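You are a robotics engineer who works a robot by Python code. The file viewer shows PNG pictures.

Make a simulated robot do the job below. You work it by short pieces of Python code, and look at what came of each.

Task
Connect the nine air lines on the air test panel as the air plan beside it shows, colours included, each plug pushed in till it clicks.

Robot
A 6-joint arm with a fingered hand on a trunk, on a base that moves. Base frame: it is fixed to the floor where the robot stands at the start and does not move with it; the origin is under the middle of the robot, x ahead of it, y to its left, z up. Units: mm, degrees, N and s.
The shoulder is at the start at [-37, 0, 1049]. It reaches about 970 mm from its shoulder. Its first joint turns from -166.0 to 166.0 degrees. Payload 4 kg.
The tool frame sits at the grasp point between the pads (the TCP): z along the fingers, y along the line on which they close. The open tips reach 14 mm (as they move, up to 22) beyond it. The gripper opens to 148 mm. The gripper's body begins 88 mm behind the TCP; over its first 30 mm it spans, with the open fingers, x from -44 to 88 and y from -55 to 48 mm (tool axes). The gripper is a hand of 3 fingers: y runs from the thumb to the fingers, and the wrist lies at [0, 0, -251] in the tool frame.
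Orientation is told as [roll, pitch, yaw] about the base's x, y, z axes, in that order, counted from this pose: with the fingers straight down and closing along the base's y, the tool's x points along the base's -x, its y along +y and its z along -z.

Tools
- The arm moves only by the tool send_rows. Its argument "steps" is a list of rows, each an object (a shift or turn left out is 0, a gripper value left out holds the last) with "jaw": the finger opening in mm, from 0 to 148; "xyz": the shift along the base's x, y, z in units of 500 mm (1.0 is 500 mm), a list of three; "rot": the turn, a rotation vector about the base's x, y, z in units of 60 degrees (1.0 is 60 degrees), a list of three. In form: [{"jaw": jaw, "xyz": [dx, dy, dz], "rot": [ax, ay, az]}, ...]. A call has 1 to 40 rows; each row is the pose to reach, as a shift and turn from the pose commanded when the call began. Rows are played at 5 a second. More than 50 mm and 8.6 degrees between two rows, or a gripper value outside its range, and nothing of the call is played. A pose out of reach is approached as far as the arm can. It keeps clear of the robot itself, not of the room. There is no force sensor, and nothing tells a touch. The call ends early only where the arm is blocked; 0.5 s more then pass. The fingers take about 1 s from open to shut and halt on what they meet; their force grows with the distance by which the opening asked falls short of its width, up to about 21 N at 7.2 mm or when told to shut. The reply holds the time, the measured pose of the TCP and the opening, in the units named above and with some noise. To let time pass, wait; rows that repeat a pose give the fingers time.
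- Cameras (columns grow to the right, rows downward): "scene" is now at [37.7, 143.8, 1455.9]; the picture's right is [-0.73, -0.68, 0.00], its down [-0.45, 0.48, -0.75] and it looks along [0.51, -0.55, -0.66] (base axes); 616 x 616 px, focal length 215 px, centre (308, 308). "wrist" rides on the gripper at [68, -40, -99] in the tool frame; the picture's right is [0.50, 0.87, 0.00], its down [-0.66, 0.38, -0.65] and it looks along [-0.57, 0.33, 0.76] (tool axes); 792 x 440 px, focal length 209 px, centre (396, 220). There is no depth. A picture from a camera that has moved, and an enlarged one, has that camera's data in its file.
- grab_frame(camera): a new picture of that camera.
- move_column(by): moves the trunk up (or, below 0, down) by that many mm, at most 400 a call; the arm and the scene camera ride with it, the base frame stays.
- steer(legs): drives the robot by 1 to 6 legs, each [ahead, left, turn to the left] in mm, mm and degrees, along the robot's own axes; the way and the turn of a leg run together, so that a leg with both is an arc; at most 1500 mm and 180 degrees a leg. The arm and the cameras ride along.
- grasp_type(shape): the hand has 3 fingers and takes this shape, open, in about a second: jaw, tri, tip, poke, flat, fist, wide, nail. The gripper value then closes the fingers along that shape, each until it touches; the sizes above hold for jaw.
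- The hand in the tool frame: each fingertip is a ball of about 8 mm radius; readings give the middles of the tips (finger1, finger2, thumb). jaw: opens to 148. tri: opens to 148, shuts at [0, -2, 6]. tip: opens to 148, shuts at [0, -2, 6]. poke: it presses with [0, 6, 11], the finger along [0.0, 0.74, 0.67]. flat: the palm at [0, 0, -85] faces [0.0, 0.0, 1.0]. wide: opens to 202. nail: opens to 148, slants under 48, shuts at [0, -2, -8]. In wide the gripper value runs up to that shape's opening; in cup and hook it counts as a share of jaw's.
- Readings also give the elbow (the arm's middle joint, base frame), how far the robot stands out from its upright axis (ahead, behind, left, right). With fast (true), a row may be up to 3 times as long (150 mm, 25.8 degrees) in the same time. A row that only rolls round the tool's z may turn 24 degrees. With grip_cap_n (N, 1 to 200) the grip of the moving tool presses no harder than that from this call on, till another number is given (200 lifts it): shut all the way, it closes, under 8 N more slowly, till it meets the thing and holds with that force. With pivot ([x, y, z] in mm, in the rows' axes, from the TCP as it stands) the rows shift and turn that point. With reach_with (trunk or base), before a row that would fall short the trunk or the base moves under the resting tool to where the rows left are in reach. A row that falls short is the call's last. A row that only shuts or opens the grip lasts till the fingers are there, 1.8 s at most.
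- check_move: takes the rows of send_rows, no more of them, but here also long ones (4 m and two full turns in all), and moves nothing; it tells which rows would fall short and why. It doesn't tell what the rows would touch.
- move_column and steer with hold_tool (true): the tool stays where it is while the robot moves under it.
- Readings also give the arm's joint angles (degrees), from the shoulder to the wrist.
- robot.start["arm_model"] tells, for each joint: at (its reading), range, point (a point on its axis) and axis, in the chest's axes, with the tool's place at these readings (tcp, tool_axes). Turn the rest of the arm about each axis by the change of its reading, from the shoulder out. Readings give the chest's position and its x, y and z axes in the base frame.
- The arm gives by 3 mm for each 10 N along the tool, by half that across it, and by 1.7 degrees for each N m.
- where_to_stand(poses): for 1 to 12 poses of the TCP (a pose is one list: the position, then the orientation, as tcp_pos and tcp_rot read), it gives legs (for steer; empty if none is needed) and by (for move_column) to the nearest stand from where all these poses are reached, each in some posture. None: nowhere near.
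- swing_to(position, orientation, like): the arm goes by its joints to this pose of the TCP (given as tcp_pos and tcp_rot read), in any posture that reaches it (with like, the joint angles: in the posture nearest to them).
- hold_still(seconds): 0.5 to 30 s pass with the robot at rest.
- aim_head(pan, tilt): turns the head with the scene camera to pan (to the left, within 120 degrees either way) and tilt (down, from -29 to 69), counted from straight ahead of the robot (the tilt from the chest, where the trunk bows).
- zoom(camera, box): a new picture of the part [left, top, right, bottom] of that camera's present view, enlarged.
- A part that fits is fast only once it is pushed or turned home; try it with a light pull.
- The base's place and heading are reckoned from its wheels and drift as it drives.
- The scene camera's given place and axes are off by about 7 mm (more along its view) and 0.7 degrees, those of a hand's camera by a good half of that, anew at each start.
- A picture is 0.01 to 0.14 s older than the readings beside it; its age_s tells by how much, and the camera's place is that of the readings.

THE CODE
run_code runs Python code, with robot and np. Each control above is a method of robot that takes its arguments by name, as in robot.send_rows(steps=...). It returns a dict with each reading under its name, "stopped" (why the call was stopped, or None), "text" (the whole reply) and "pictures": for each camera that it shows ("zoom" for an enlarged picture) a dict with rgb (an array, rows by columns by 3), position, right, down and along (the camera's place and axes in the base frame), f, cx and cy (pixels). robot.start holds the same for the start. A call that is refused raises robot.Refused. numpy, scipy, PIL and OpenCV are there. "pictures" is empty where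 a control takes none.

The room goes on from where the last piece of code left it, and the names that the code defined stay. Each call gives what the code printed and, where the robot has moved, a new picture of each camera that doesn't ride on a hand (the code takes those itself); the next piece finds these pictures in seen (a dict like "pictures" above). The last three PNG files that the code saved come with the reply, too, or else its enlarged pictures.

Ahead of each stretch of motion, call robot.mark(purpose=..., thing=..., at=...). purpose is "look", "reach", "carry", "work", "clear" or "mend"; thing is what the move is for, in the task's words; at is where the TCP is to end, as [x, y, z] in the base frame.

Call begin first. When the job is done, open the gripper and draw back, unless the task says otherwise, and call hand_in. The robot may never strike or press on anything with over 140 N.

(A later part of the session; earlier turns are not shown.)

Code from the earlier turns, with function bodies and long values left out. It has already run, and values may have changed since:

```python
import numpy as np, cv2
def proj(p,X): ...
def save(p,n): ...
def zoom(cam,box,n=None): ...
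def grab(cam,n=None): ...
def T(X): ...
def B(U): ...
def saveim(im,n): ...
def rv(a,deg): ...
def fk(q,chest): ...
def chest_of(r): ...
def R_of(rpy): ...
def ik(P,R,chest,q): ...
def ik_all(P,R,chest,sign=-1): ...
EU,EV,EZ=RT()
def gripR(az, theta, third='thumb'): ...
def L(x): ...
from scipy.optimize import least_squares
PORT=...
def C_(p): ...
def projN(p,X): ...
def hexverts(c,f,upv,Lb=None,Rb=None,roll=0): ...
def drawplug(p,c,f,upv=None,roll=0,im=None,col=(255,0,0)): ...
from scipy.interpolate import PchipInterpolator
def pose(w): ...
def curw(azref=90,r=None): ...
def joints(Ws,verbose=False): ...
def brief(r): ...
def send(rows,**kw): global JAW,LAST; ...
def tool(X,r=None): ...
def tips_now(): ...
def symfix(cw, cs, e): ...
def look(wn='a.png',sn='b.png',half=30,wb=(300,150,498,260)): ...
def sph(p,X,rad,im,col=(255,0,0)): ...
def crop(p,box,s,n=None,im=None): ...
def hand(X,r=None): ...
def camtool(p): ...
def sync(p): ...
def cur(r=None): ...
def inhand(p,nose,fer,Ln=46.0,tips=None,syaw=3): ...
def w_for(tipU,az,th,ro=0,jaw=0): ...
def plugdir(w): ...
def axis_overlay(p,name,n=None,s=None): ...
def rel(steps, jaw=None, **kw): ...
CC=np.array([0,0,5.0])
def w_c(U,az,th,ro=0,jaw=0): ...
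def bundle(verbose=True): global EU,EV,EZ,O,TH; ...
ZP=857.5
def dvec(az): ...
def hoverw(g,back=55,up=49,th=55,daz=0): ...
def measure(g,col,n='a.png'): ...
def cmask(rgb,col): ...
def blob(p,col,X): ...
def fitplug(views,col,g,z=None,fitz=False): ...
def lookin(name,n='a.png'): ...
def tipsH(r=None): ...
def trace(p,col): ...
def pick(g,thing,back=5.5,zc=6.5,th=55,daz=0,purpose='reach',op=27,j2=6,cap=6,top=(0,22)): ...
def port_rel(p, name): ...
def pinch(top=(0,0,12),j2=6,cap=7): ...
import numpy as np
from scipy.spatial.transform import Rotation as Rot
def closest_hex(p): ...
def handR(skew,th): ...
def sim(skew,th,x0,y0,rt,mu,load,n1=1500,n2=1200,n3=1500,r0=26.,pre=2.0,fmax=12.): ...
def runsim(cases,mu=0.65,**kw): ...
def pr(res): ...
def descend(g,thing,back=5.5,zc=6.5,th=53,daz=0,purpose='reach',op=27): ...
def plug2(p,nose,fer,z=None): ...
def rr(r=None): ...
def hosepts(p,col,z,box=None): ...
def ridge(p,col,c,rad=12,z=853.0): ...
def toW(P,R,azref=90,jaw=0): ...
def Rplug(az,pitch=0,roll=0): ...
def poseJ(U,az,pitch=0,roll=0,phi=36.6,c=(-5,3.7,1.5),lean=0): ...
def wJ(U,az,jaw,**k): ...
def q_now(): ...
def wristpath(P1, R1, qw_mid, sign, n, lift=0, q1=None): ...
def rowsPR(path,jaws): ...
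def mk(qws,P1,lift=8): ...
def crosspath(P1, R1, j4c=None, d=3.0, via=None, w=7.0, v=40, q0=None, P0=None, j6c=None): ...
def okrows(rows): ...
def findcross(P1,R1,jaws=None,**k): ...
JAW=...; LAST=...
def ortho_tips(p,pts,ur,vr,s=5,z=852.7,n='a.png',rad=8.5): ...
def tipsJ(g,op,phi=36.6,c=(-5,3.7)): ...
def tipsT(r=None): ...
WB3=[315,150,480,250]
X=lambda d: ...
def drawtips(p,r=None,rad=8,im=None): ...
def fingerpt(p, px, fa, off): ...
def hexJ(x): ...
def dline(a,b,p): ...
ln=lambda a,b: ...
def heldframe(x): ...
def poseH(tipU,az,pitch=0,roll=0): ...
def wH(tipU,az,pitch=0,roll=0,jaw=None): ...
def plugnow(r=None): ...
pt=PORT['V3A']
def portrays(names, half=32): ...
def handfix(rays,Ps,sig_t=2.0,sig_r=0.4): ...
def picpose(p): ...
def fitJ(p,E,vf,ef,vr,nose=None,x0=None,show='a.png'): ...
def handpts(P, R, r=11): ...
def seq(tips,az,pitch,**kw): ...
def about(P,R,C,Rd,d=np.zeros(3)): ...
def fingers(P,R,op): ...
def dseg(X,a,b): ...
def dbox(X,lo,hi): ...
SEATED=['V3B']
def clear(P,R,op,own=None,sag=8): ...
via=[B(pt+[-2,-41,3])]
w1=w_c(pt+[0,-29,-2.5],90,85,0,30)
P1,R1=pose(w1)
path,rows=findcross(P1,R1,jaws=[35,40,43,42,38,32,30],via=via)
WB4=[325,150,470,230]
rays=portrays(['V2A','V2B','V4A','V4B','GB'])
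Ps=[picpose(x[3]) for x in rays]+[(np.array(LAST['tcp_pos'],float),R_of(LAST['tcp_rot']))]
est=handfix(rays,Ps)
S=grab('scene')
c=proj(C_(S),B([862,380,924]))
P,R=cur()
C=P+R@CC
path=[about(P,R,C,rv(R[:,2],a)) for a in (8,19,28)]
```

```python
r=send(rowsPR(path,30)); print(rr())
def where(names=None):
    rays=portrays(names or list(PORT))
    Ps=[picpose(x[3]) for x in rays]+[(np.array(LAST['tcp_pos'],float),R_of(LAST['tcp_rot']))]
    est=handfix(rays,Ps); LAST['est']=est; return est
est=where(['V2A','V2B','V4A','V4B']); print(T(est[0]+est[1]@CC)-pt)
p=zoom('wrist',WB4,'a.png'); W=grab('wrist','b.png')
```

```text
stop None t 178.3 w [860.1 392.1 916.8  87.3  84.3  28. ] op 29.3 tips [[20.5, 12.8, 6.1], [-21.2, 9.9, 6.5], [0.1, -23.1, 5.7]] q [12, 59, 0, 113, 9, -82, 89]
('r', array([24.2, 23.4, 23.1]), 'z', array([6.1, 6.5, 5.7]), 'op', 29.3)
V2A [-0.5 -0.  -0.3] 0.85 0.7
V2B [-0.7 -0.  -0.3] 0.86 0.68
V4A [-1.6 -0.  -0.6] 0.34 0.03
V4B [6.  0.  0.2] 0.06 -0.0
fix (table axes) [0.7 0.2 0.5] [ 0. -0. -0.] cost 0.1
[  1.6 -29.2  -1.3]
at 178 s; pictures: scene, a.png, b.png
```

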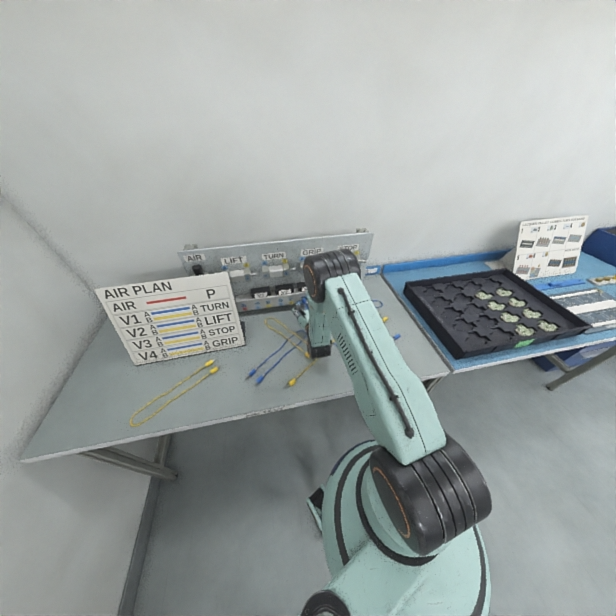

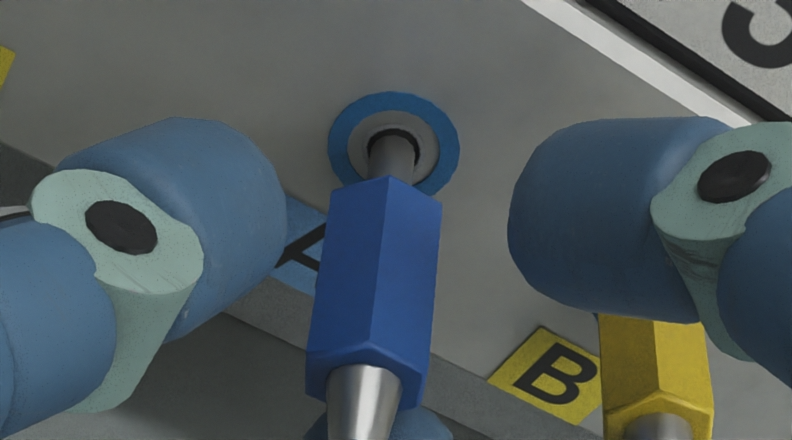

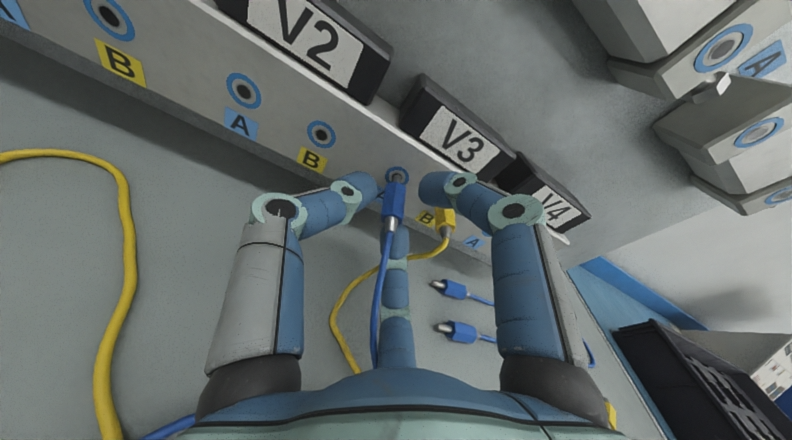

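```python
def relT(steps,jaw=None,**kw):
    js=np.broadcast_to(JAW if jaw is None else jaw,len(steps))
    return send([dict(jaw=float(j),xyz=X(s[0]*EU+s[1]*EV+s[2]*EZ)) for s,j in zip(steps,js)],**kw)
def cen(r=None): 
    r=r or LAST; P,R=np.array(r['tcp_pos'],float),R_of(r['tcp_rot']); return T(P+R@CC)
robot.mark(purpose='work',thing='blue plug into V3 A',at=L(cur()[0]+15*EV))
r=relT([(-1.4,1,0),(-1.4,1.5,0)],[20,0],grip_cap_n=21); r=relT([(0,1.5,0.3),(0,3,0.6)],0); print(rr(),cen()-pt)
p1=zoom('wrist',WB4,'a.png')
r=relT([(0,v,0.4) for v in (3,7,11,15)],0); print(rr(),cen()-pt)
p2=zoom('wrist',WB4,'b.png')
```

```text
stop None t 179.4 w [858.  394.7 917.3  87.1  84.4  27.8] op 9.1 tips [[7.7, 4.6, 5.7], [-14.9, 8.2, 6.6], [0.4, -13.2, 6.1]] q [12, 59, 0, 113, 9, -82, 88]
stop None t 180.4 w [857.7 394.1 916.5  87.1  84.4  27.8] op 8.4 tips [[7.2, 4.3, 5.4], [-13.3, 8.3, 5.5], [-0.4, -11.5, 4.9]] q [12, 59, 0, 113, 9, -81, 88]
('r', array([ 8.4, 15.7, 11.5]), 'z', array([5.4, 5.5, 4.9]), 'op', 8.4) [ -1.5 -27.9  -2.7]
stop None t 181.5 w [858.4 401.2 918.9  87.   84.2  27.7] op 8.9 tips [[7.5, 4.0, 4.0], [-13.3, 8.3, 5.5], [-0.2, -10.0, 5.3]] q [12, 59, 0, 111, 9, -80, 88]
('r', array([ 8.5, 15.7, 10. ]), 'z', array([4. , 5.5, 5.3]), 'op', 8.9) [ -0.8 -20.8  -0.3]
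at 182 s; pictures: scene, a.png, b.png
```

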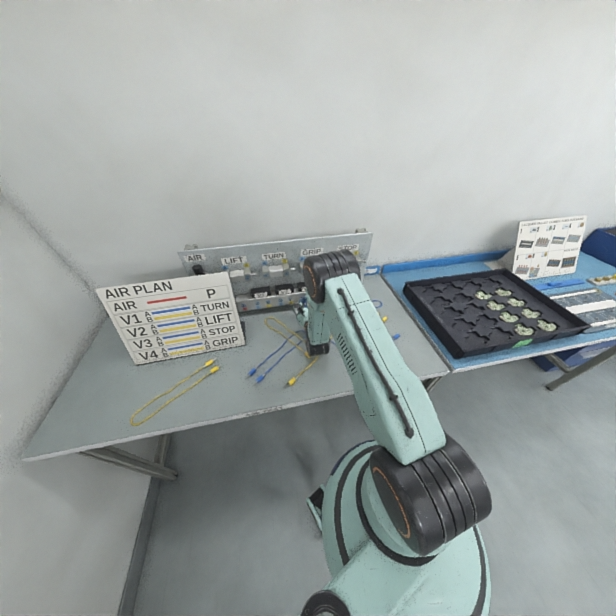

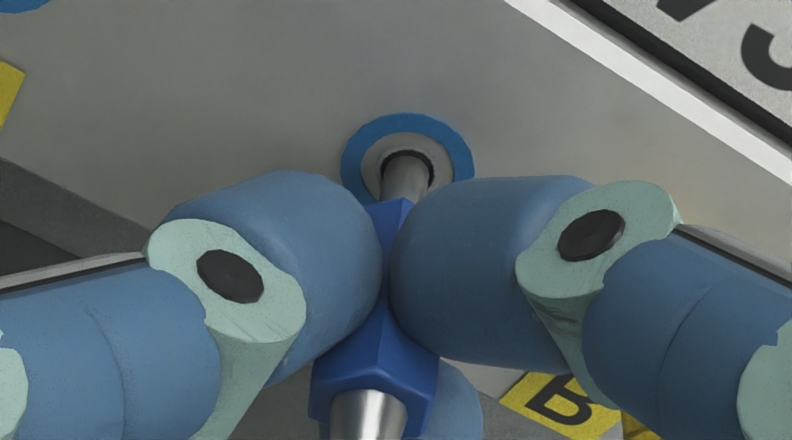

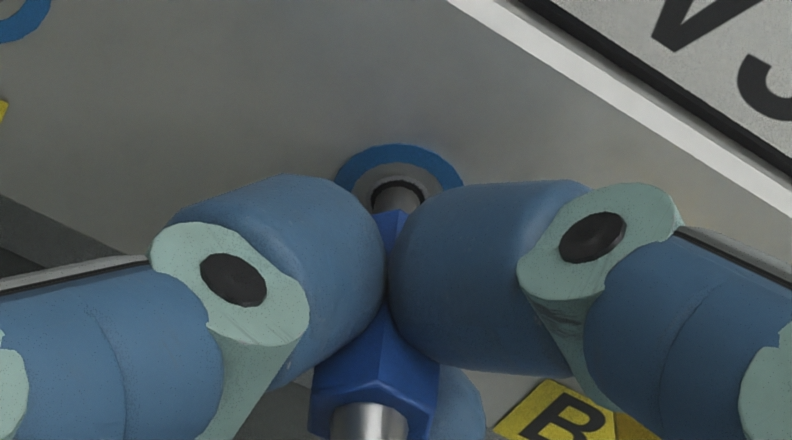

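```python
r=relT([(0,v,0) for v in (3,6,9)],0); print(rr(),cen()-pt)
p3=zoom('wrist',WB4,'a.png')
```

```text
stop None t 182.3 w [858.6 404.4 921.1  86.9  84.4  27.8] op 10.1 tips [[4.6, 3.5, 2.5], [-12.8, 9.0, 6.2], [-0.2, -10.0, 5.3]] q [12, 59, 0, 110, 9, -79, 88]
('r', array([ 5.8, 15.6, 10. ]), 'z', array([2.5, 6.2, 5.3]), 'op', 10.1) [ -0.6 -17.6   1.9]
at 182 s; pictures: scene, a.png
```

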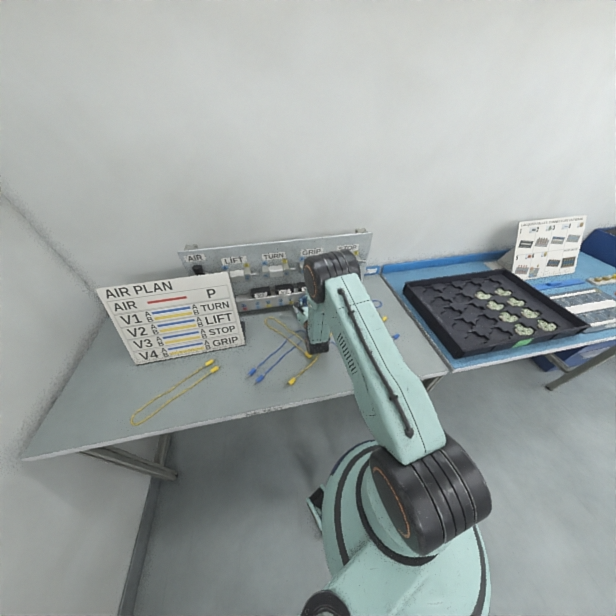

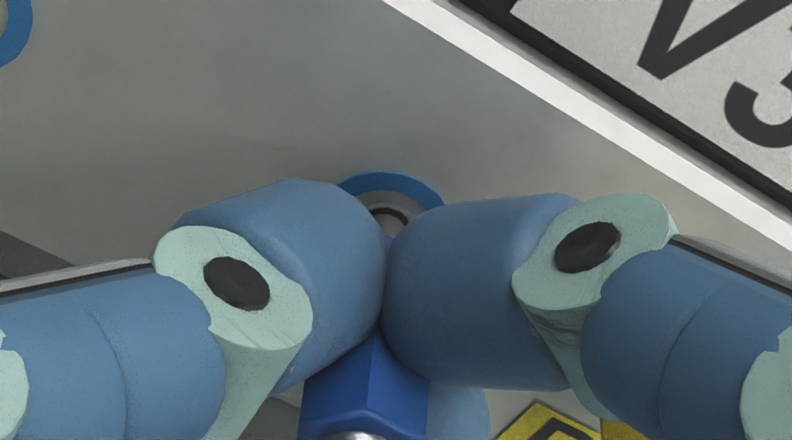

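```python
r=relT([(0,v,0) for v in (-5,-11,-15.5)],0); print(rr(),cen()-pt)
est=where(['V2A','V2B','V1B']); print(T(est[0]+est[1]@CC)-pt)
WB5=[325,160,470,250]
p=zoom('wrist',WB5)
def camat(p,est):
    q=camtool(p); P,R=est; q=dict(q); q['position']=P+R@q['position']
    for k in ('right','down','along'): q[k]=R@q[k]
    return q
def overlay(p,est,name,gap,n='a.png',roll=0):
    q=camat(p,est); c=B(PORT[name])-EV*(gap+12.5); im=drawplug(q,c,EV,roll=roll)
    a=np.radians(np.arange(0,361,15)); ring=projN(q,B(PORT[name])+8.8*(np.outer(np.cos(a),EU)+np.outer(np.sin(a),EZ)))
    cv2.polylines(im,[np.round(ring).astype('i4')],True,(255,255,0),1,cv2.LINE_AA); saveim(im,n)
overlay(p,est,'V3A',5); W=grab('wrist','b.png')
```

```text
stop None t 183.3 w [858.5 402.5 920.1  87.1  84.6  27.9] op 9.4 tips [[5.9, 4.0, 3.1], [-12.8, 9.0, 6.2], [-0.2, -10.0, 5.3]] q [12, 59, 0, 111, 9, -80, 88]
('r', array([ 7.1, 15.6, 10. ]), 'z', array([3.1, 6.2, 5.3]), 'op', 9.4) [ -0.7 -19.6   1. ]
V2A [-0.1  0.  -0.7] 0.82 0.7
V2B [ 0.1 -0.  -0.7] 0.83 0.68
V1B [-0.1 -0.  -0.6] 0.82 0.26
fix (table axes) [0.1 0.3 0.6] [-0. -0.  0.] cost 0.1
[ -0.  -19.    2.1]
at 185 s; pictures: scene, a.png, b.png
```

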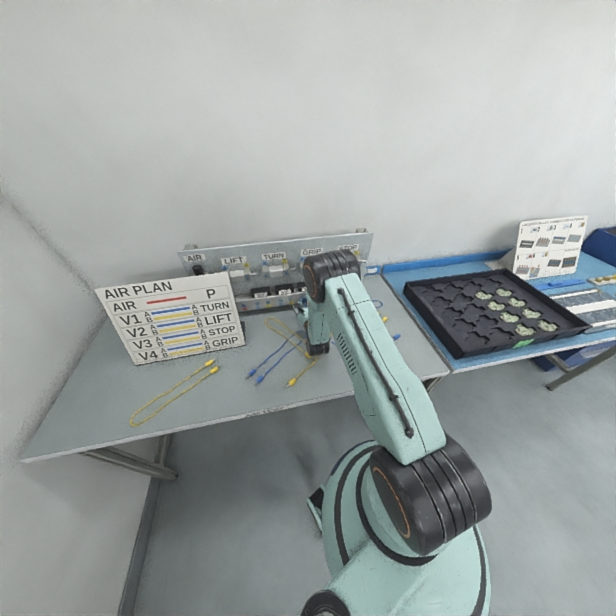

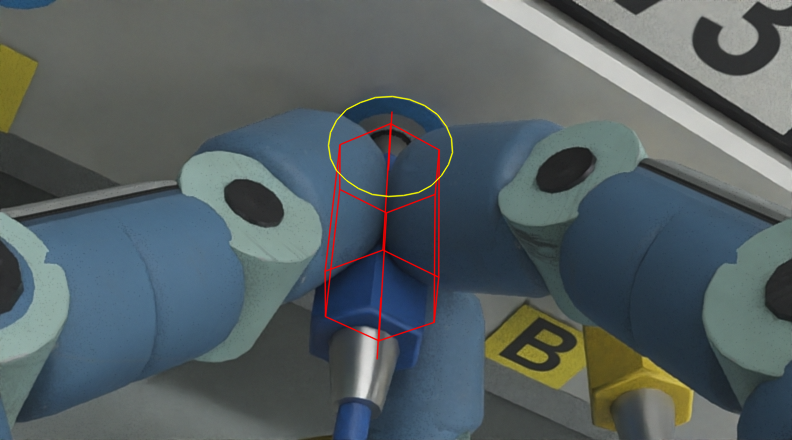

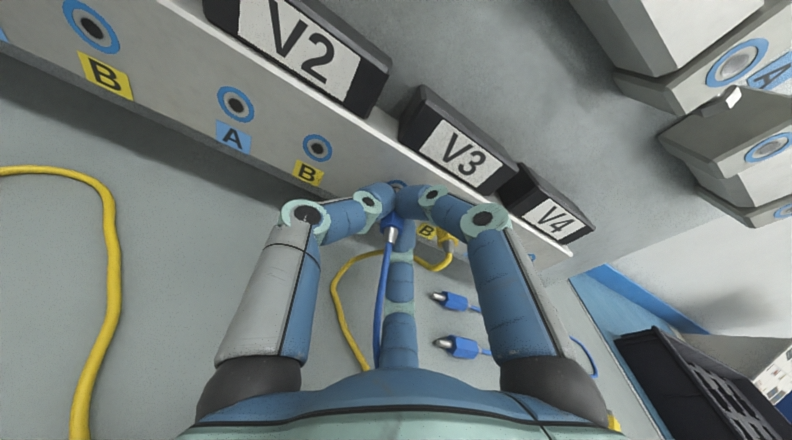

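```python
robot.mark(purpose='mend',thing='blue plug in V3 A',at=L(cur()[0]-9*EV))
r=relT([(0,-1,0),(0,-1,-1),(0,-6,-3),(0,-11,-4)],[20,30,30,30]); print(rr(),cen()-pt)
est=where(['V2A','V2B','V1B']); print(T(est[0]+est[1]@CC)-pt)
p=zoom('wrist',WB5); overlay(p,est,'V3A',8); save(p,'b.png')
```

```text
stop None t 186.7 w [858.1 395.4 914.1  87.2  84.3  27.8] op 30.3 tips [[19.7, 12.2, 7.7], [-23.2, 12.0, 5.5], [0.4, -22.1, 6.8]] q [12, 59, 0, 112, 9, -82, 88]
('r', array([23.2, 26.1, 22.1]), 'z', array([7.7, 5.5, 6.8]), 'op', 30.3) [ -1.1 -26.6  -5.1]
V2A [-0.8  0.  -0.8] 0.84 0.71
V2B [-0.9  0.  -0.8] 0.85 0.68
V1B [-0.6 -0.  -0.9] 0.64 0.07
fix (table axes) [ 0.8 -0.1  0.5] [ 0.1 -0.   0. ] cost 0.2
[ -0.6 -26.5  -5.1]
at 188 s; pictures: scene, a.png, b.png
```

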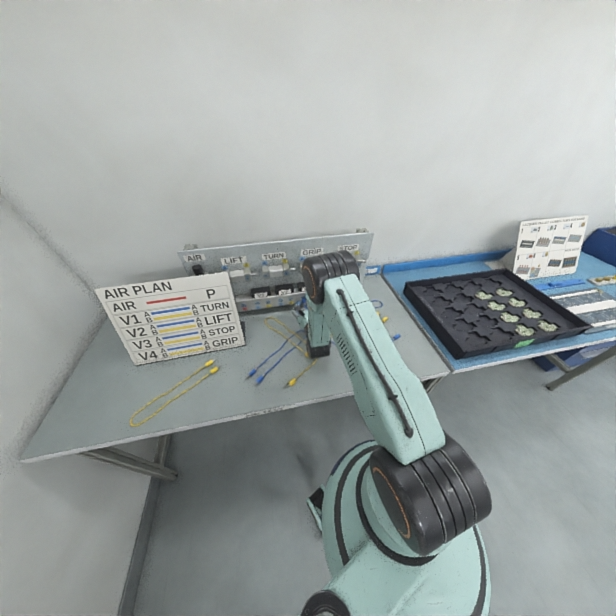

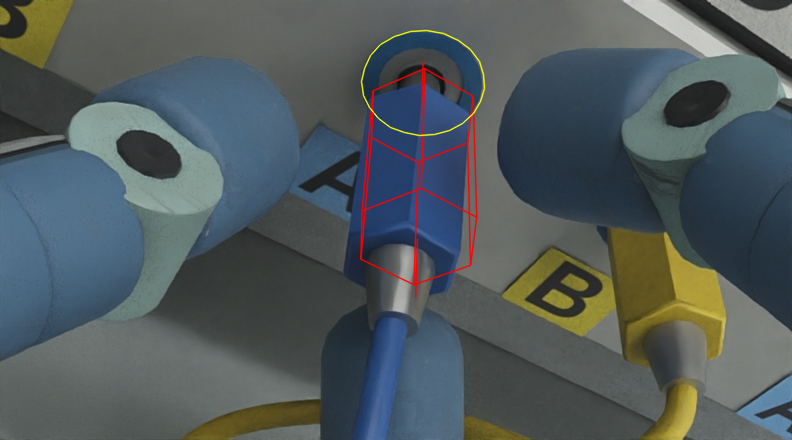

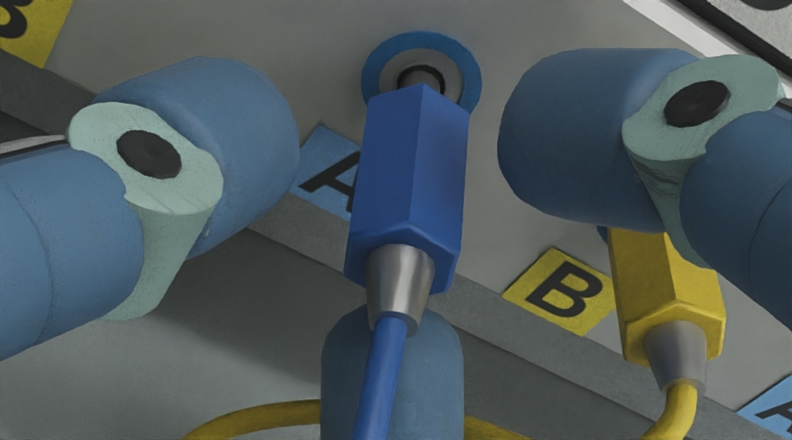

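```python
def portplug(name,x):
    # x: gap of the body's front from the port plane, pitch (nose up), yaw, roll; it pivots 2 mm inside the mouth
    f=Rplug(90+x[2],x[1])[:,0]; piv=B(PORT[name])+2*EV
    return piv-f*(x[0]+2+12.5),f
def fitpts(p,est,name,pts,x0=(9,5,0,0)):
    q=camat(p,est); pts=np.array(pts,float)
    def res(x):
        c,f=portplug(name,x); V=projN(q,hexverts(c,f,EZ,roll=x[3])); D=V[None]-pts[:,None]
        return D[np.arange(len(pts)),np.linalg.norm(D,axis=2).argmin(1)].ravel()
    s=least_squares(res,x0,loss='soft_l1'); print('gap,pitch,yaw,roll',s.x,'res',np.abs(s.fun).max().round(1))
    c,f=portplug(name,s.x); saveim(drawplug(q,c,f,roll=s.x[3]),'a.png'); return s.x
xs=fitpts(p,est,'V3A',[(424,84),(469,113),(368,100),(408,220),(461,254),(349,236),(345,275),(456,282)])
# the seated yellow plug for comparison
xs2=fitpts(p,est,'V3B',[(626,322),(673,293),(724,322),(720,358),(626,355)],x0=(1,0,0,0))
xs=fitpts(p,est,'V3A',[(424,84),(469,113),(368,100),(408,220),(461,254),(349,236),(345,275),(456,282)])
```

```text
gap,pitch,yaw,roll [9.1 6.1 0.4 3.1] res 9.0
gap,pitch,yaw,roll [ 1.8  0.9 -2.3 -9.8] res 6.9
gap,pitch,yaw,roll [9.1 6.1 0.4 3.1] res 9.0
at 188 s; pictures: a.png
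```

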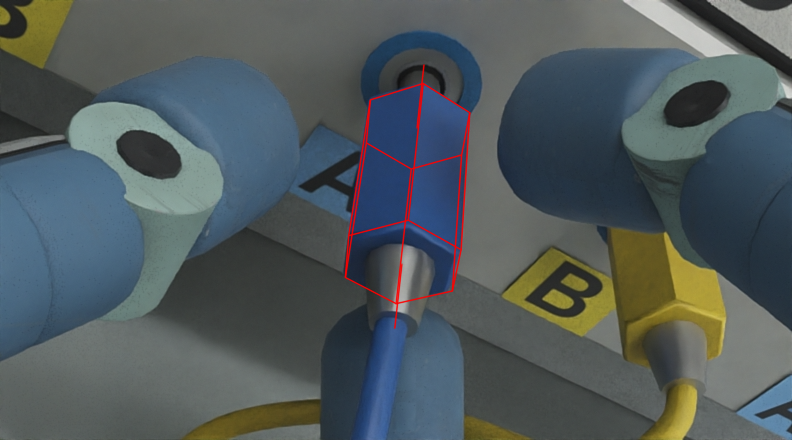

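```python
def poseC(U,th=85,roll=0,az=90):
    R=gripR(az,th,'f1'); R=rv(R[:,2],roll)@R; return B(U)-R@CC,R
def glide(targets,jaws=None,v=12,w=12,purpose=None,thing=None,**kw):
    # smooth rows through poses (P,R); a pure roll may go faster than other turns
    from scipy.spatial.transform import RotationSpline
    P0,R0=cur(); Ps=np.array([P0]+[t[0] for t in targets]); Rs=Rot.from_matrix([R0]+[t[1] for t in targets])
    js=np.r_[JAW,np.broadcast_to(JAW if jaws is None else jaws,len(targets))]
    ang=np.degrees((Rs[1:]*Rs[:-1].inv()).magnitude()); dd=np.maximum.reduce([np.linalg.norm(np.diff(Ps,axis=0),axis=1)/v,ang/w,np.abs(np.diff(js))/25,np.full(len(ang),1e-2)])
    t=np.r_[0,np.cumsum(dd**0.8)]; tt=np.linspace(0,t[-1],300)
    Pp=PchipInterpolator(t,Ps)(tt); Jp=PchipInterpolator(t,js)(tt); Qs=Rs.as_quat()
    for i in range(1,len(Qs)): Qs[i]*=np.sign(Qs[i]@Qs[i-1])
    Rp=Rot.from_quat(PchipInterpolator(t,Qs)(tt))
    s=np.r_[0,np.cumsum(np.maximum.reduce([np.linalg.norm(np.diff(Pp,axis=0),axis=1)/v,np.degrees((Rp[1:]*Rp[:-1].inv()).magnitude())/w,np.abs(np.diff(Jp))/25]))+1e-6*np.arange(1,300)]
    n=max(1,int(np.ceil(s[-1]+(1.3 if s[-1]>1.2 else 0)))); sp=np.ones(n)
    if n>=3: sp[0]=0.55; sp[-1]=0.35
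    if n>=5: sp[-2]=0.8
    ts=np.interp(np.cumsum(sp)/sp.sum()*s[-1],s,tt)
    path=[(PchipInterpolator(t,Ps)(x),Rot.from_quat(PchipInterpolator(t,Qs)(x)).as_matrix()) for x in ts]; jj=PchipInterpolator(t,js)(ts)
    if kw.pop('dry',False): return path,jj
    if purpose: robot.mark(purpose=purpose,thing=thing,at=L(targets[-1][0]))
    return send(rowsPR(path,jj),**kw)
r=glide([poseC(pt+[0,-29,-3.3],85,60)],28,w=8); print(rr(),cen()-pt)
est=where(['V2A','V2B','V4A','V4B']); print(T(est[0]+est[1]@CC)-pt)
p=zoom('wrist',WB5,'b.png'); W=grab('wrist','a.png')
```

```text
stop None t 189.7 w [856.9 392.9 919.3  81.7  80.1  59.6] op 29.2 tips [[19.2, 11.7, 6.3], [-19.6, 10.5, 6.5], [0.4, -22.1, 6.8]] q [12, 59, 0, 113, 8, -82, 121]
('r', array([22.5, 22.2, 22.1]), 'z', array([6.3, 6.5, 6.8]), 'op', 29.2) [  0.8 -29.4  -2.9]
V2A [-1.1  0.  -2.2] 0.81 0.69
V2B [-0.9 -0.  -2.1] 0.83 0.6
V4A [-0.1  0.  -2.2] 0.82 0.62
V4B [ 0.2  0.  -2.2] 0.81 0.58
fix (table axes) [0.3 0.5 1.4] [-0. -0. -0.] cost 0.3
[  0.2 -29.4  -2.6]
at 191 s; pictures: scene, b.png, a.png
```

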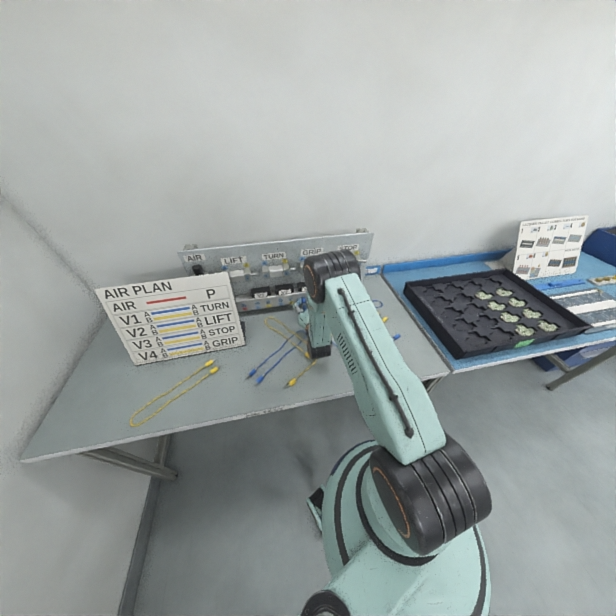

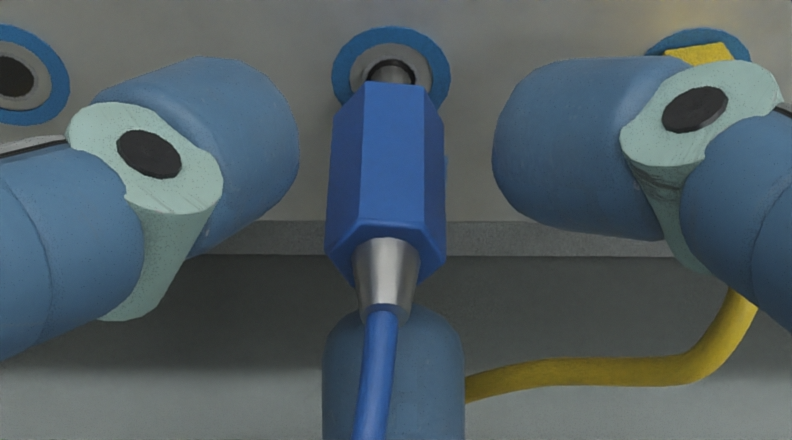

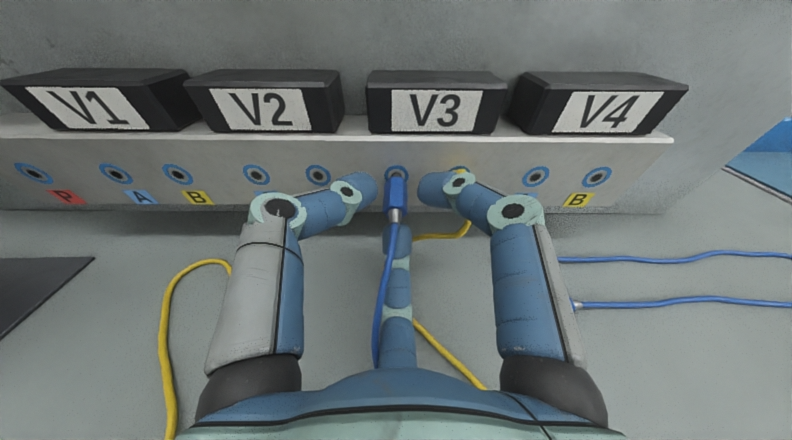

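```python
robot.mark(purpose='work',thing='blue plug into V3 A',at=L(cur()[0]+10*EV))
def axis_off(r=None):
    r=r or LAST; t=np.array(r['fingertips']); c=2*t.mean(0); c[2]=t[:,2].mean()
    return T(np.array(r['tcp_pos'])+R_of(r['tcp_rot'])@c)
r=relT([(0,0,0)],0,grip_cap_n=21); r=relT([(0,1,1.2),(0,2,2.6)],0); print(rr(),cen()-pt,axis_off()-pt)
p1=zoom('wrist',WB5,'a.png')
```

```text
stop None t 192.8 w [856.3 393.1 919.4  81.7  80.1  59.7] op 8.0 tips [[10.2, 4.3, 6.1], [-11.0, 6.6, 6.3], [0.2, -12.7, 6.1]] q [12, 59, 0, 113, 8, -82, 121]
stop None t 193.7 w [855.3 393.6 921.   81.3  79.9  59.5] op 8.6 tips [[10.2, 4.3, 6.1], [-10.0, 6.0, 6.0], [0.2, -12.7, 6.1]] q [12, 59, 0, 113, 8, -82, 121]
('r', array([11.1, 11.7, 12.7]), 'z', array([6.1, 6. , 6.1]), 'op', 8.6) [ -0.7 -28.7  -1.2] [ -2.  -27.5  -0.2]
at 194 s; pictures: scene, a.png
```

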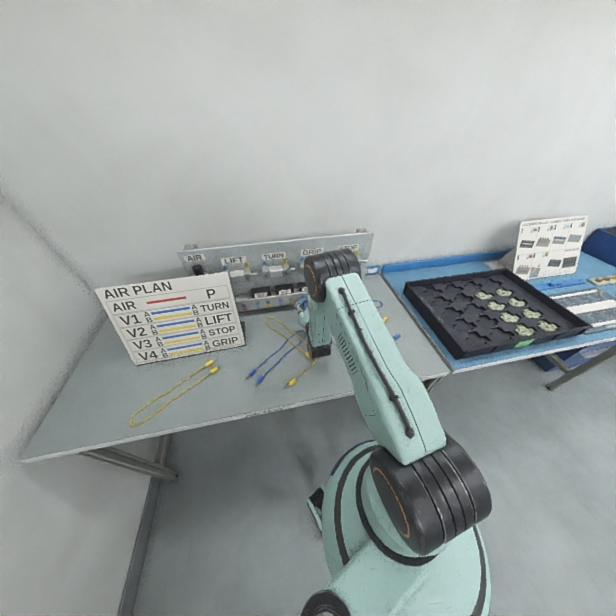

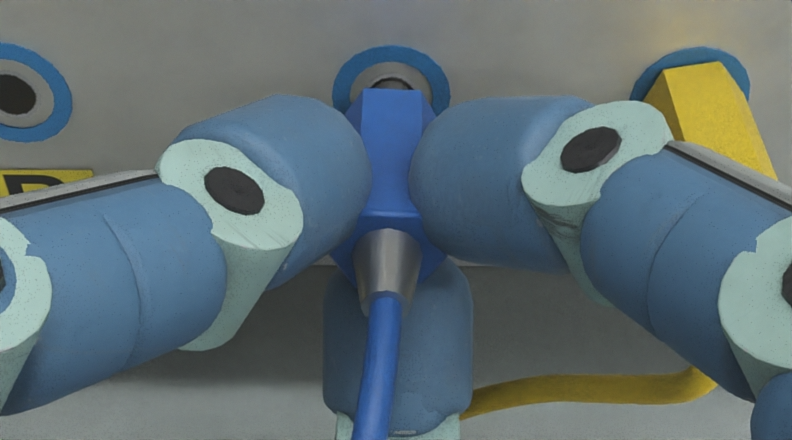

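```python
r=relT([(0.7,v,0) for v in (3,7,11,15,18)],0); print(rr(),cen()-pt,axis_off()-pt)
p2=zoom('wrist',WB5,'a.png')
```

```text
stop None t 195.0 w [855.6 402.  920.7  81.6  79.8  59.5] op 9.6 tips [[9.2, 4.6, 5.7], [-10.3, 5.4, 5.6], [-0.5, -11.8, 5.4]] q [13, 59, 0, 111, 7, -80, 120]
('r', array([10.3, 11.6, 11.8]), 'z', array([5.7, 5.6, 5.4]), 'op', 9.6) [ -0.4 -20.2  -1.5] [ -2.  -19.7  -1.8]
at 195 s; pictures: scene, a.png
```

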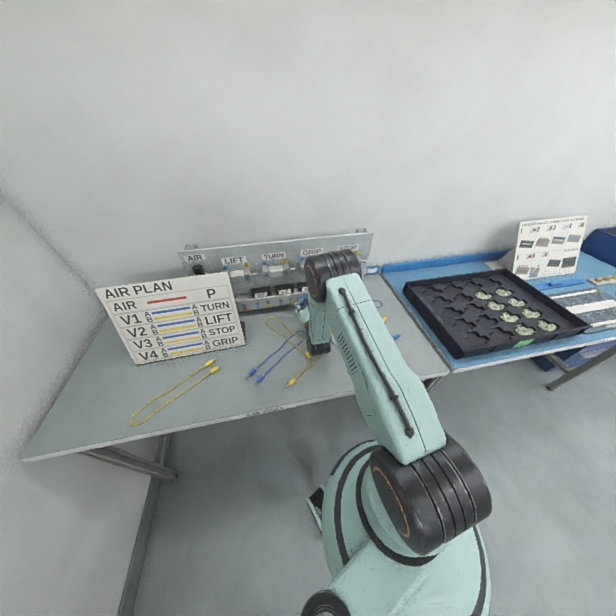

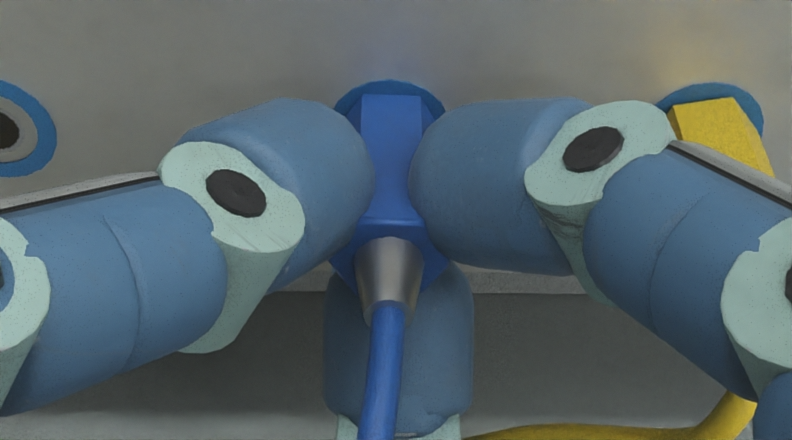

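```python
def edgegap(p):
    # pixels from the ring's top to the body's front edge, along the middle column
    im=p['rgb'].astype(int)[:,380:404].mean(1); 
    return im
r=relT([(0,2,0),(0,3,0)],0); print(rr(),cen()-pt); p3=zoom('wrist',WB5)
r=relT([(0,v,0) for v in (-5,-11,-16,-18)],0); print(rr(),cen()-pt); p4=zoom('wrist',WB5)
saveim(np.hstack([cv2.resize(x['rgb'][40:200,300:480],None,fx=2,fy=2,interpolation=cv2.INTER_CUBIC) for x in (p2,p3,p4)]),'a.png')
```

```text
stop None t 195.7 w [856.8 402.7 920.2  81.3  79.6  59.5] op 10.2 tips [[9.2, 4.6, 5.7], [-10.3, 5.4, 5.6], [-0.5, -11.8, 5.4]] q [13, 59, 0, 111, 8, -80, 120]
('r', array([10.3, 11.6, 11.8]), 'z', array([5.7, 5.6, 5.4]), 'op', 10.2) [  0.7 -19.5  -1.9]
stop None t 196.7 w [857.4 401.5 921.5  81.7  80.   59.5] op 9.8 tips [[10.6, 4.2, 5.2], [-9.8, 5.8, 6.1], [-0.5, -11.8, 5.4]] q [12, 59, 0, 112, 8, -81, 120]
('r', array([11.4, 11.4, 11.8]), 'z', array([5.2, 6.1, 5.4]), 'op', 9.8) [  1.3 -20.8  -0.7]
at 197 s; pictures: scene, a.png
```

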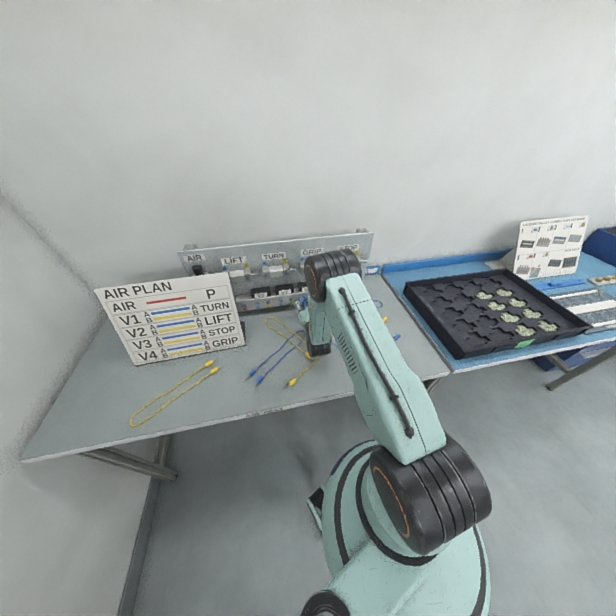

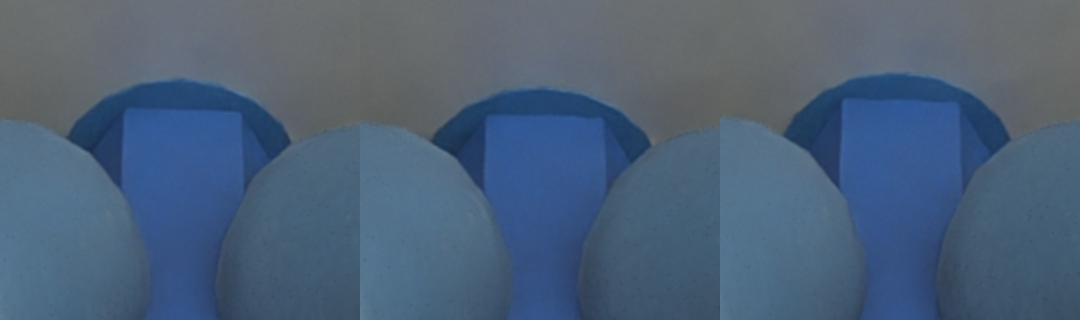

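```python
SEATED.append('V3A')
def leave(P1,R1,back=32,side=0,op=34,op1=32,via=(),dry=False,up=0):
    # open, draw back along the port's axis, then on through the straight wrist to (P1,R1), all in one go
    P,R=cur(); ch=chest_of(LAST)
    pre=[(P+EV*b+EU*side*s+EZ*up*s,R) for b,s in ((1.5,0),(0,0),(-0.35*back,0.3),(-back,1))]; pj=[op*0.7,op,op,op]
    q0,_=ik(*pre[-1],ch,q_now()); q1=ik_all(P1,R1,ch,1); fr=abs(q0[4])/(abs(q0[4])+abs(q1[4])); j0=q0[3]+(q1[3]-q0[3])*fr
    for j in (j0,j0*0.5,0):
        for d in (2.8,2):
            path=pre+crosspath(P1,R1,j,d,via=[B(x) for x in via],q0=q0,P0=pre[-1][0],w=7.8)
            js=pj+list(np.linspace(op,op1,len(path)-4)); rows=rowsPR(path,js)
            if okrows(rows): break
        else: continue
        break
    else: raise RuntimeError('no crossing')
    cl=[clear(x[0],x[1],j) for x,j in zip(path,js)]
    print('rows',len(rows),'q1',q1.round(0),{k:float(min(c[k] for c in cl[3:])) for k in ('panel','cam','seated','table')})
    return path,rows
gB2=[979,361,180]
P1,R1=poseJ([gB2[0],gB2[1]-18,ZP+55],180)
path,rows=leave(P1,R1,side=6,via=[(885,345,965),(950,335,955)])
for x in path: print(T(x[0]).round(0),x[2].round(0) if len(x)>2 else '')
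```

```text
Traceback (most recent call last):
  File "code143", line 20, in <module>
    path,rows=leave(P1,R1,side=6,via=[(885,345,965),(950,335,955)])
              ~~~~~^^^^^^^^^^^^^^^^^^^^^^^^^^^^^^^^^^^^^^^^^^^^^^^^
  File "code143", line 14, in leave
    else: raise RuntimeError('no crossing')
          ^^^^^^^^^^^^^^^^^^^^^^^^^^^^^^^^^
RuntimeError: no crossing
at 197 s; pictures: scene
```

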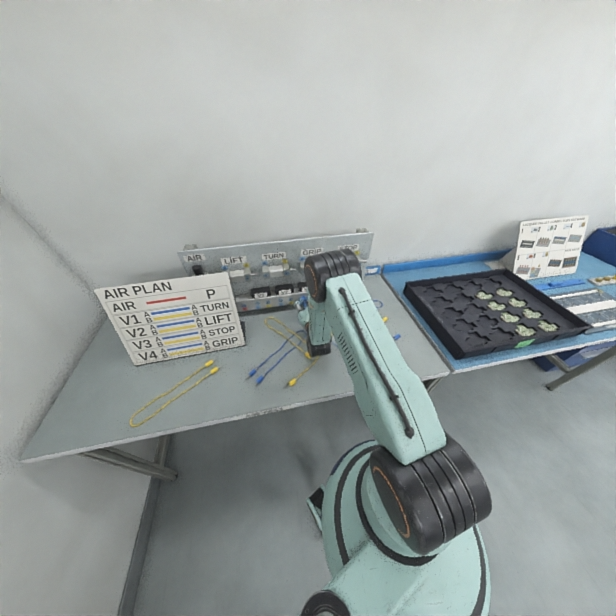

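```python
P,R=cur(); ch=chest_of(LAST)
pre=[(P+EV*b+EU*6*s,R) for b,s in ((1.5,0),(0,0),(-11,0.3),(-32,1))]
q0,_=ik(*pre[-1],ch,q_now())
path=pre+crosspath(P1,R1,None,2.8,via=[B(x) for x in [(885,345,965),(950,335,955)]],q0=q0,P0=pre[-1][0],w=7.8)
for i,x in enumerate(path): print(i+1,T(x[0]).round(0),x[2].round(0) if len(x)>2 else '')
print(robot.check_move(steps=rowsPR(path,32))['text'])
```

```text
1 [864. 398. 926.] 
2 [864. 396. 926.] 
3 [866. 385. 926.] 
4 [870. 364. 926.] 
5 [871. 363. 930.] [ 13.  56. 120.   7. -83. 117.]
6 [872. 360. 937.] [ 13.  52. 122.   7. -78. 110.]
7 [874. 357. 944.] [ 13.  49. 123.   7. -73. 103.]
8 [876. 355. 951.] [ 14.  46. 124.   7. -68.  96.]
9 [878. 352. 956.] [ 14.  43. 125.   6. -63.  89.]
10 [880. 350. 961.] [ 14.  41. 126.   6. -58.  82.]
11 [882. 348. 964.] [ 15.  39. 126.   6. -53.  75.]
12 [884. 346. 965.] [ 15.  37. 126.   6. -48.  68.]
13 [887. 343. 965.] [ 15.  35. 125.   6. -43.  60.]
14 [891. 341. 965.] [ 16.  34. 124.   5. -38.  53.]
15 [896. 340. 964.] [ 17.  33. 124.   5. -33.  46.]
16 [902. 338. 964.] [ 17.  32. 122.   5. -28.  39.]
17 [909. 337. 963.] [ 18.  31. 121.   5. -23.  31.]
18 [916. 336. 962.] [ 19.  31. 119.   5. -18.  24.]
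19 [923. 336. 961.] [ 20.  30. 118.   5. -13.  17.]
20 [930. 335. 960.] [ 21.  30. 116.   5.  -8.   9.]
21 [937. 335. 958.] [ 21.  31. 113.   5.  -3.   2.]
22 [944. 335. 957.] [ 22.  31. 111.   5.   3.  -7.]
23 [949. 335. 955.] [ 23.  32. 108.   5.   8. -14.]
24 [954. 335. 953.] [ 24.  33. 105.   4.  13. -22.]
25 [959. 335. 951.] [ 24.  34. 102.   4.  18. -29.]
26 [963. 336. 947.] [ 25.  35.  99.   4.  23. -36.]
27 [967. 336. 943.] [ 25.  37.  96.   4.  28. -43.]
28 [971. 337. 938.] [ 26.  39.  92.   4.  33. -51.]
29 [975. 337. 933.] [ 26.  41.  88.   4.  38. -58.]
30 [979. 338. 928.] [ 26.  43.  84.   3.  43. -65.]
31 [983. 339. 922.] [ 27.  46.  80.   3.  48. -72.]
32 [984. 339. 920.] [ 27.  47.  78.   3.  50. -75.]
would fall short: row 31, 32 (row 31: joint 4 at its end (1 is at the shoulder); short by 3.0 mm and 186.0 degrees; another posture of the arm reaches the last pose; with reach_with the robot looks for a place from which the rows are in reach)
fingertips at the last pose, as now bent (base frame): [[445.0, -696.0, 914.0], [460.0, -709.0, 913.0], [440.0, -715.0, 914.0]]
at 197 s; pictures: scene
```

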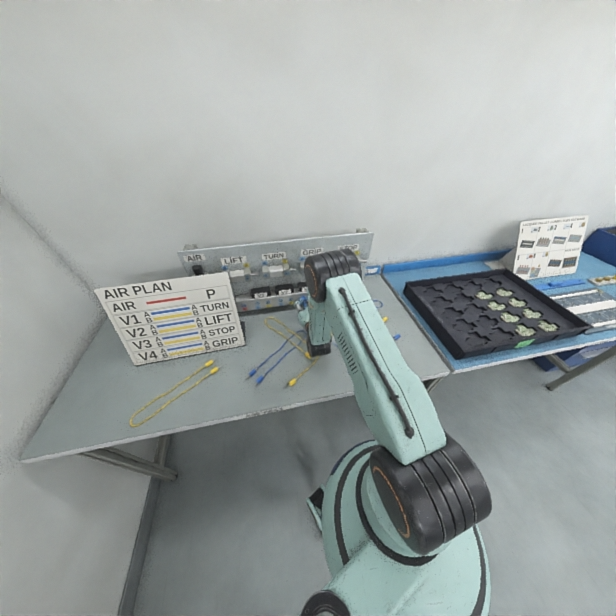

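```python
def bend(path,eps):
    # tilt the rows near the crossing a little out of the wrist's plane
    ch=chest_of(LAST); out=[]
    for x in path:
        if len(x)<3: out.append(x); continue
        P,R,q=x; _,_,pts,axs=fk(q,ch); n=np.cross(axs[4],axs[3]); wgt=np.exp(-(q[4]/22)**2)
        W_=P-251*R[:,2]; Rd=rv(n,eps*wgt); out.append((P,Rd@R,q))
    return out
def scan(path,js,es=np.arange(-3,3.01,0.5)):
    ok=[okrows(rowsPR(bend(path,e),js)) for e in es]; print(''.join('+' if o else '.' for o in ok)); return es,np.array(ok)
es,ok=scan(path,32)
```

```text
.............
at 197 s; pictures: scene
```

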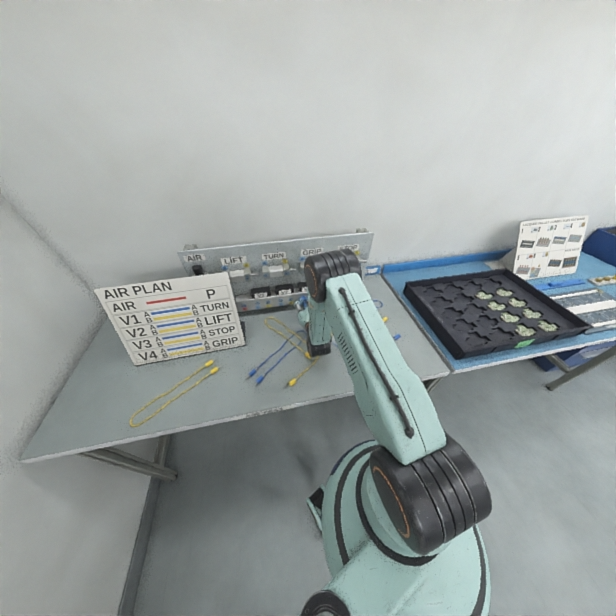

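```python
def rowsPR(path,jaws):
    P0,R0=cur(); jaws=np.broadcast_to(jaws,len(path)); out=[]; prev=np.zeros(3)
    for x,j in zip(path,jaws):
        v=Rot.from_matrix(x[1]@R0.T).as_rotvec(); a=np.linalg.norm(v)
        if a>1:
            v2=v*(1-2*np.pi/a)
            if np.linalg.norm(v2-prev)<np.linalg.norm(v-prev): v=v2
        prev=v
        out.append(dict(jaw=float(j),xyz=[float(a) for a in (x[0]-P0)/500],rot=[float(a) for a in np.degrees(v)/60]))
    return out
es,ok=scan(path,32)
```

```text
......++.....
at 197 s; pictures: scene
```

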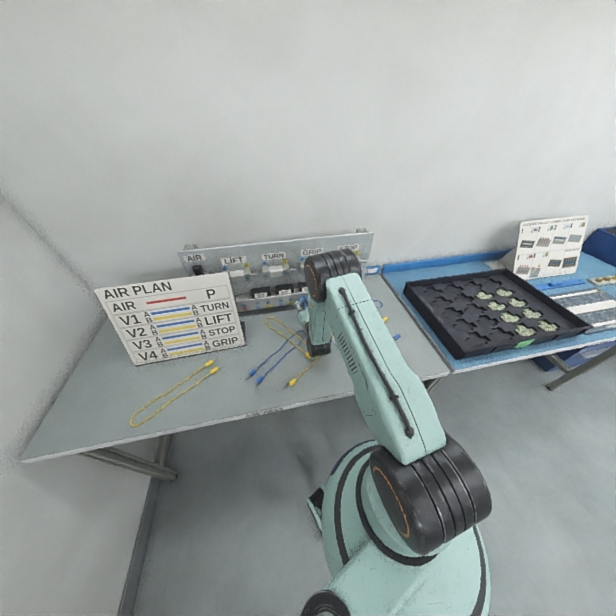

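```python
def bestbend(path,js):
    es=np.arange(-1.5,1.51,0.25); ok=np.array([okrows(rowsPR(bend(path,e),js)) for e in es]); print(''.join('+' if o else '.' for o in ok))
    if not ok.any(): return None
    return bend(path,es[ok].mean())
def leave(P1,R1,back=32,side=0,op=34,op1=32,via=(),up=0):
    P,R=cur(); ch=chest_of(LAST)
    pre=[(P+EV*b+EU*side*s+EZ*up*s,R) for b,s in ((1.5,0),(0,0),(-0.35*back,0.3),(-back,1))]; pj=[op*0.7,op,op,op]
    q0,_=ik(*pre[-1],ch,q_now())
    for d in (2.8,2):
        path=pre+crosspath(P1,R1,None,d,via=[B(x) for x in via],q0=q0,P0=pre[-1][0],w=7.8)
        js=pj+list(np.linspace(op,op1,len(path)-4)); path=bestbend(path,js)
        if path: break
    else: raise RuntimeError('no crossing')
    cl=[clear(x[0],x[1],j) for x,j in zip(path,js)]
    print('rows',len(path),'q1',path[-1][2].round(0),{k:float(min(c[k] for c in cl[3:])) for k in ('panel','cam','seated','table')})
    return path,rowsPR(path,js)
path,rows=leave(P1,R1,side=6,via=[(885,345,965),(950,335,955)])
robot.mark(purpose='clear',thing='blue plug in V3 A',at=L(P1))
r=send(rows)
g,p=measure(gB2,'b'); W=grab('wrist','b.png')
```

```text
......+++....
rows 32 q1 [ 27.  47.  78.   3.  50. -75.] {'panel': 17.8, 'cam': 125.1, 'seated': 18.6, 'table': 11.3}
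stop None t 203.4 w [989.7 339.3 913.3 216.4   0.3   0.2] op 32.1 tips [[21.0, 11.9, 5.4], [-21.0, 11.7, 6.0], [0.4, -23.9, 5.3]] q [27, 47, 0, 78, 3, 51, -75]
plug [974.5 359.2 182.  857.5] 0.14
at 203 s; pictures: scene, a.png, b.png
```

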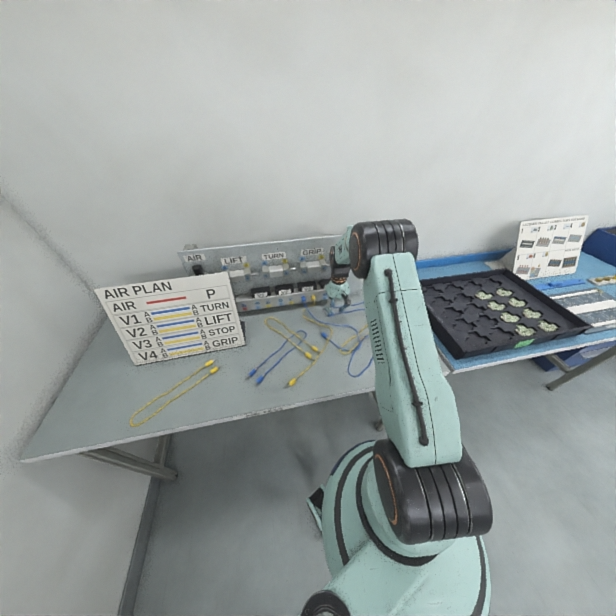

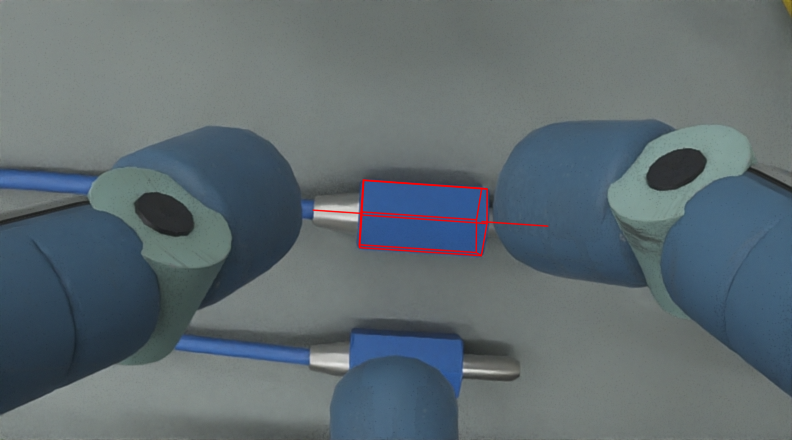

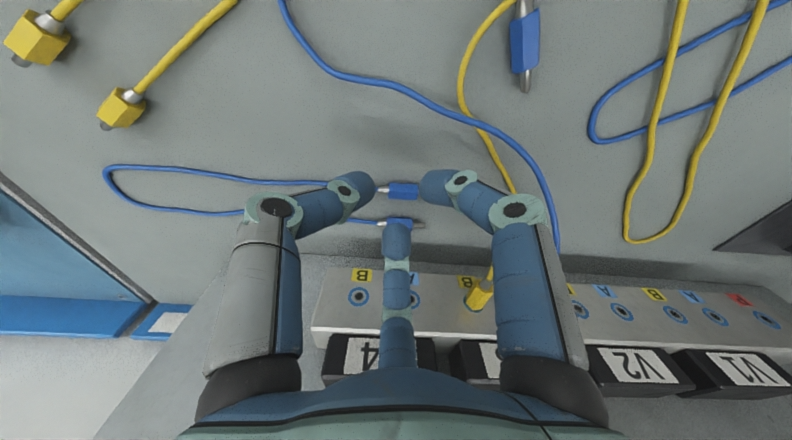

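```python
def pickJ(g,thing,c=(-7,3.7),op=28,zc=0.3,cap=8,roll=0,phi=36.6,lift=(0,0,24),via=(),purpose='reach',look=False):
    U=[g[0],g[1],ZP]; k=dict(phi=phi,roll=roll)
    T_=list(via)+[poseJ(U,g[2],c=(c[0],c[1],20),**k),poseJ(U,g[2],c=(c[0],c[1],zc),**k)]
    path,jj=glide(T_,[JAW]*len(via)+[op,op],v=17,w=7.5,dry=True)
    cl=[clear(*x,j) for x,j in zip(path,jj)]; print({k:float(min(c[k] for c in cl)) for k in ('panel','cam','seated')})
    if look=='dry': return
    robot.mark(purpose=purpose,thing=thing,at=L(T_[-1][0]))
    r=send(rowsPR(path,jj)); print(rr(),tipsT()[:,2])
    if look: return zoom('wrist',WB3,'a.png')
    return closeJ(thing,cap,lift)
ZJ=[360,170,450,235]
def closeJ(thing,cap=8,lift=(0,0,24)):
    r=send([dict(jaw=5),dict(jaw=5)],grip_cap_n=cap); print(rr())
    d=lift[0]*EU+lift[1]*EV
    robot.mark(purpose='carry',thing=thing,at=L(cur()[0]+d+EZ*lift[2]))
    r=send([dict(jaw=5,xyz=X(d*s*s+EZ*lift[2]*s)) for s in (0.05,0.18,0.45,0.78,1)]); print(rr())
    p=zoom('wrist',ZJ); crop(p,(200,140,660,400),2,'a.png'); return p
pickJ(g,'blue plug for V4 A',look='dry'); pickJ(g,'blue plug for V4 A',c=(-7,5.5),op=29,roll=3,look='dry'); pickJ(g,'blue plug for V4 A',c=(-7,5.5),op=29,roll=-3,look='dry')
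```

```text
{'panel': 2.0, 'cam': 129.9, 'seated': 47.7}
{'panel': -0.0, 'cam': 126.4, 'seated': 47.7}
{'panel': 6.0, 'cam': 136.9, 'seated': 47.8}
at 203 s; pictures: none, as the robot has not moved
```

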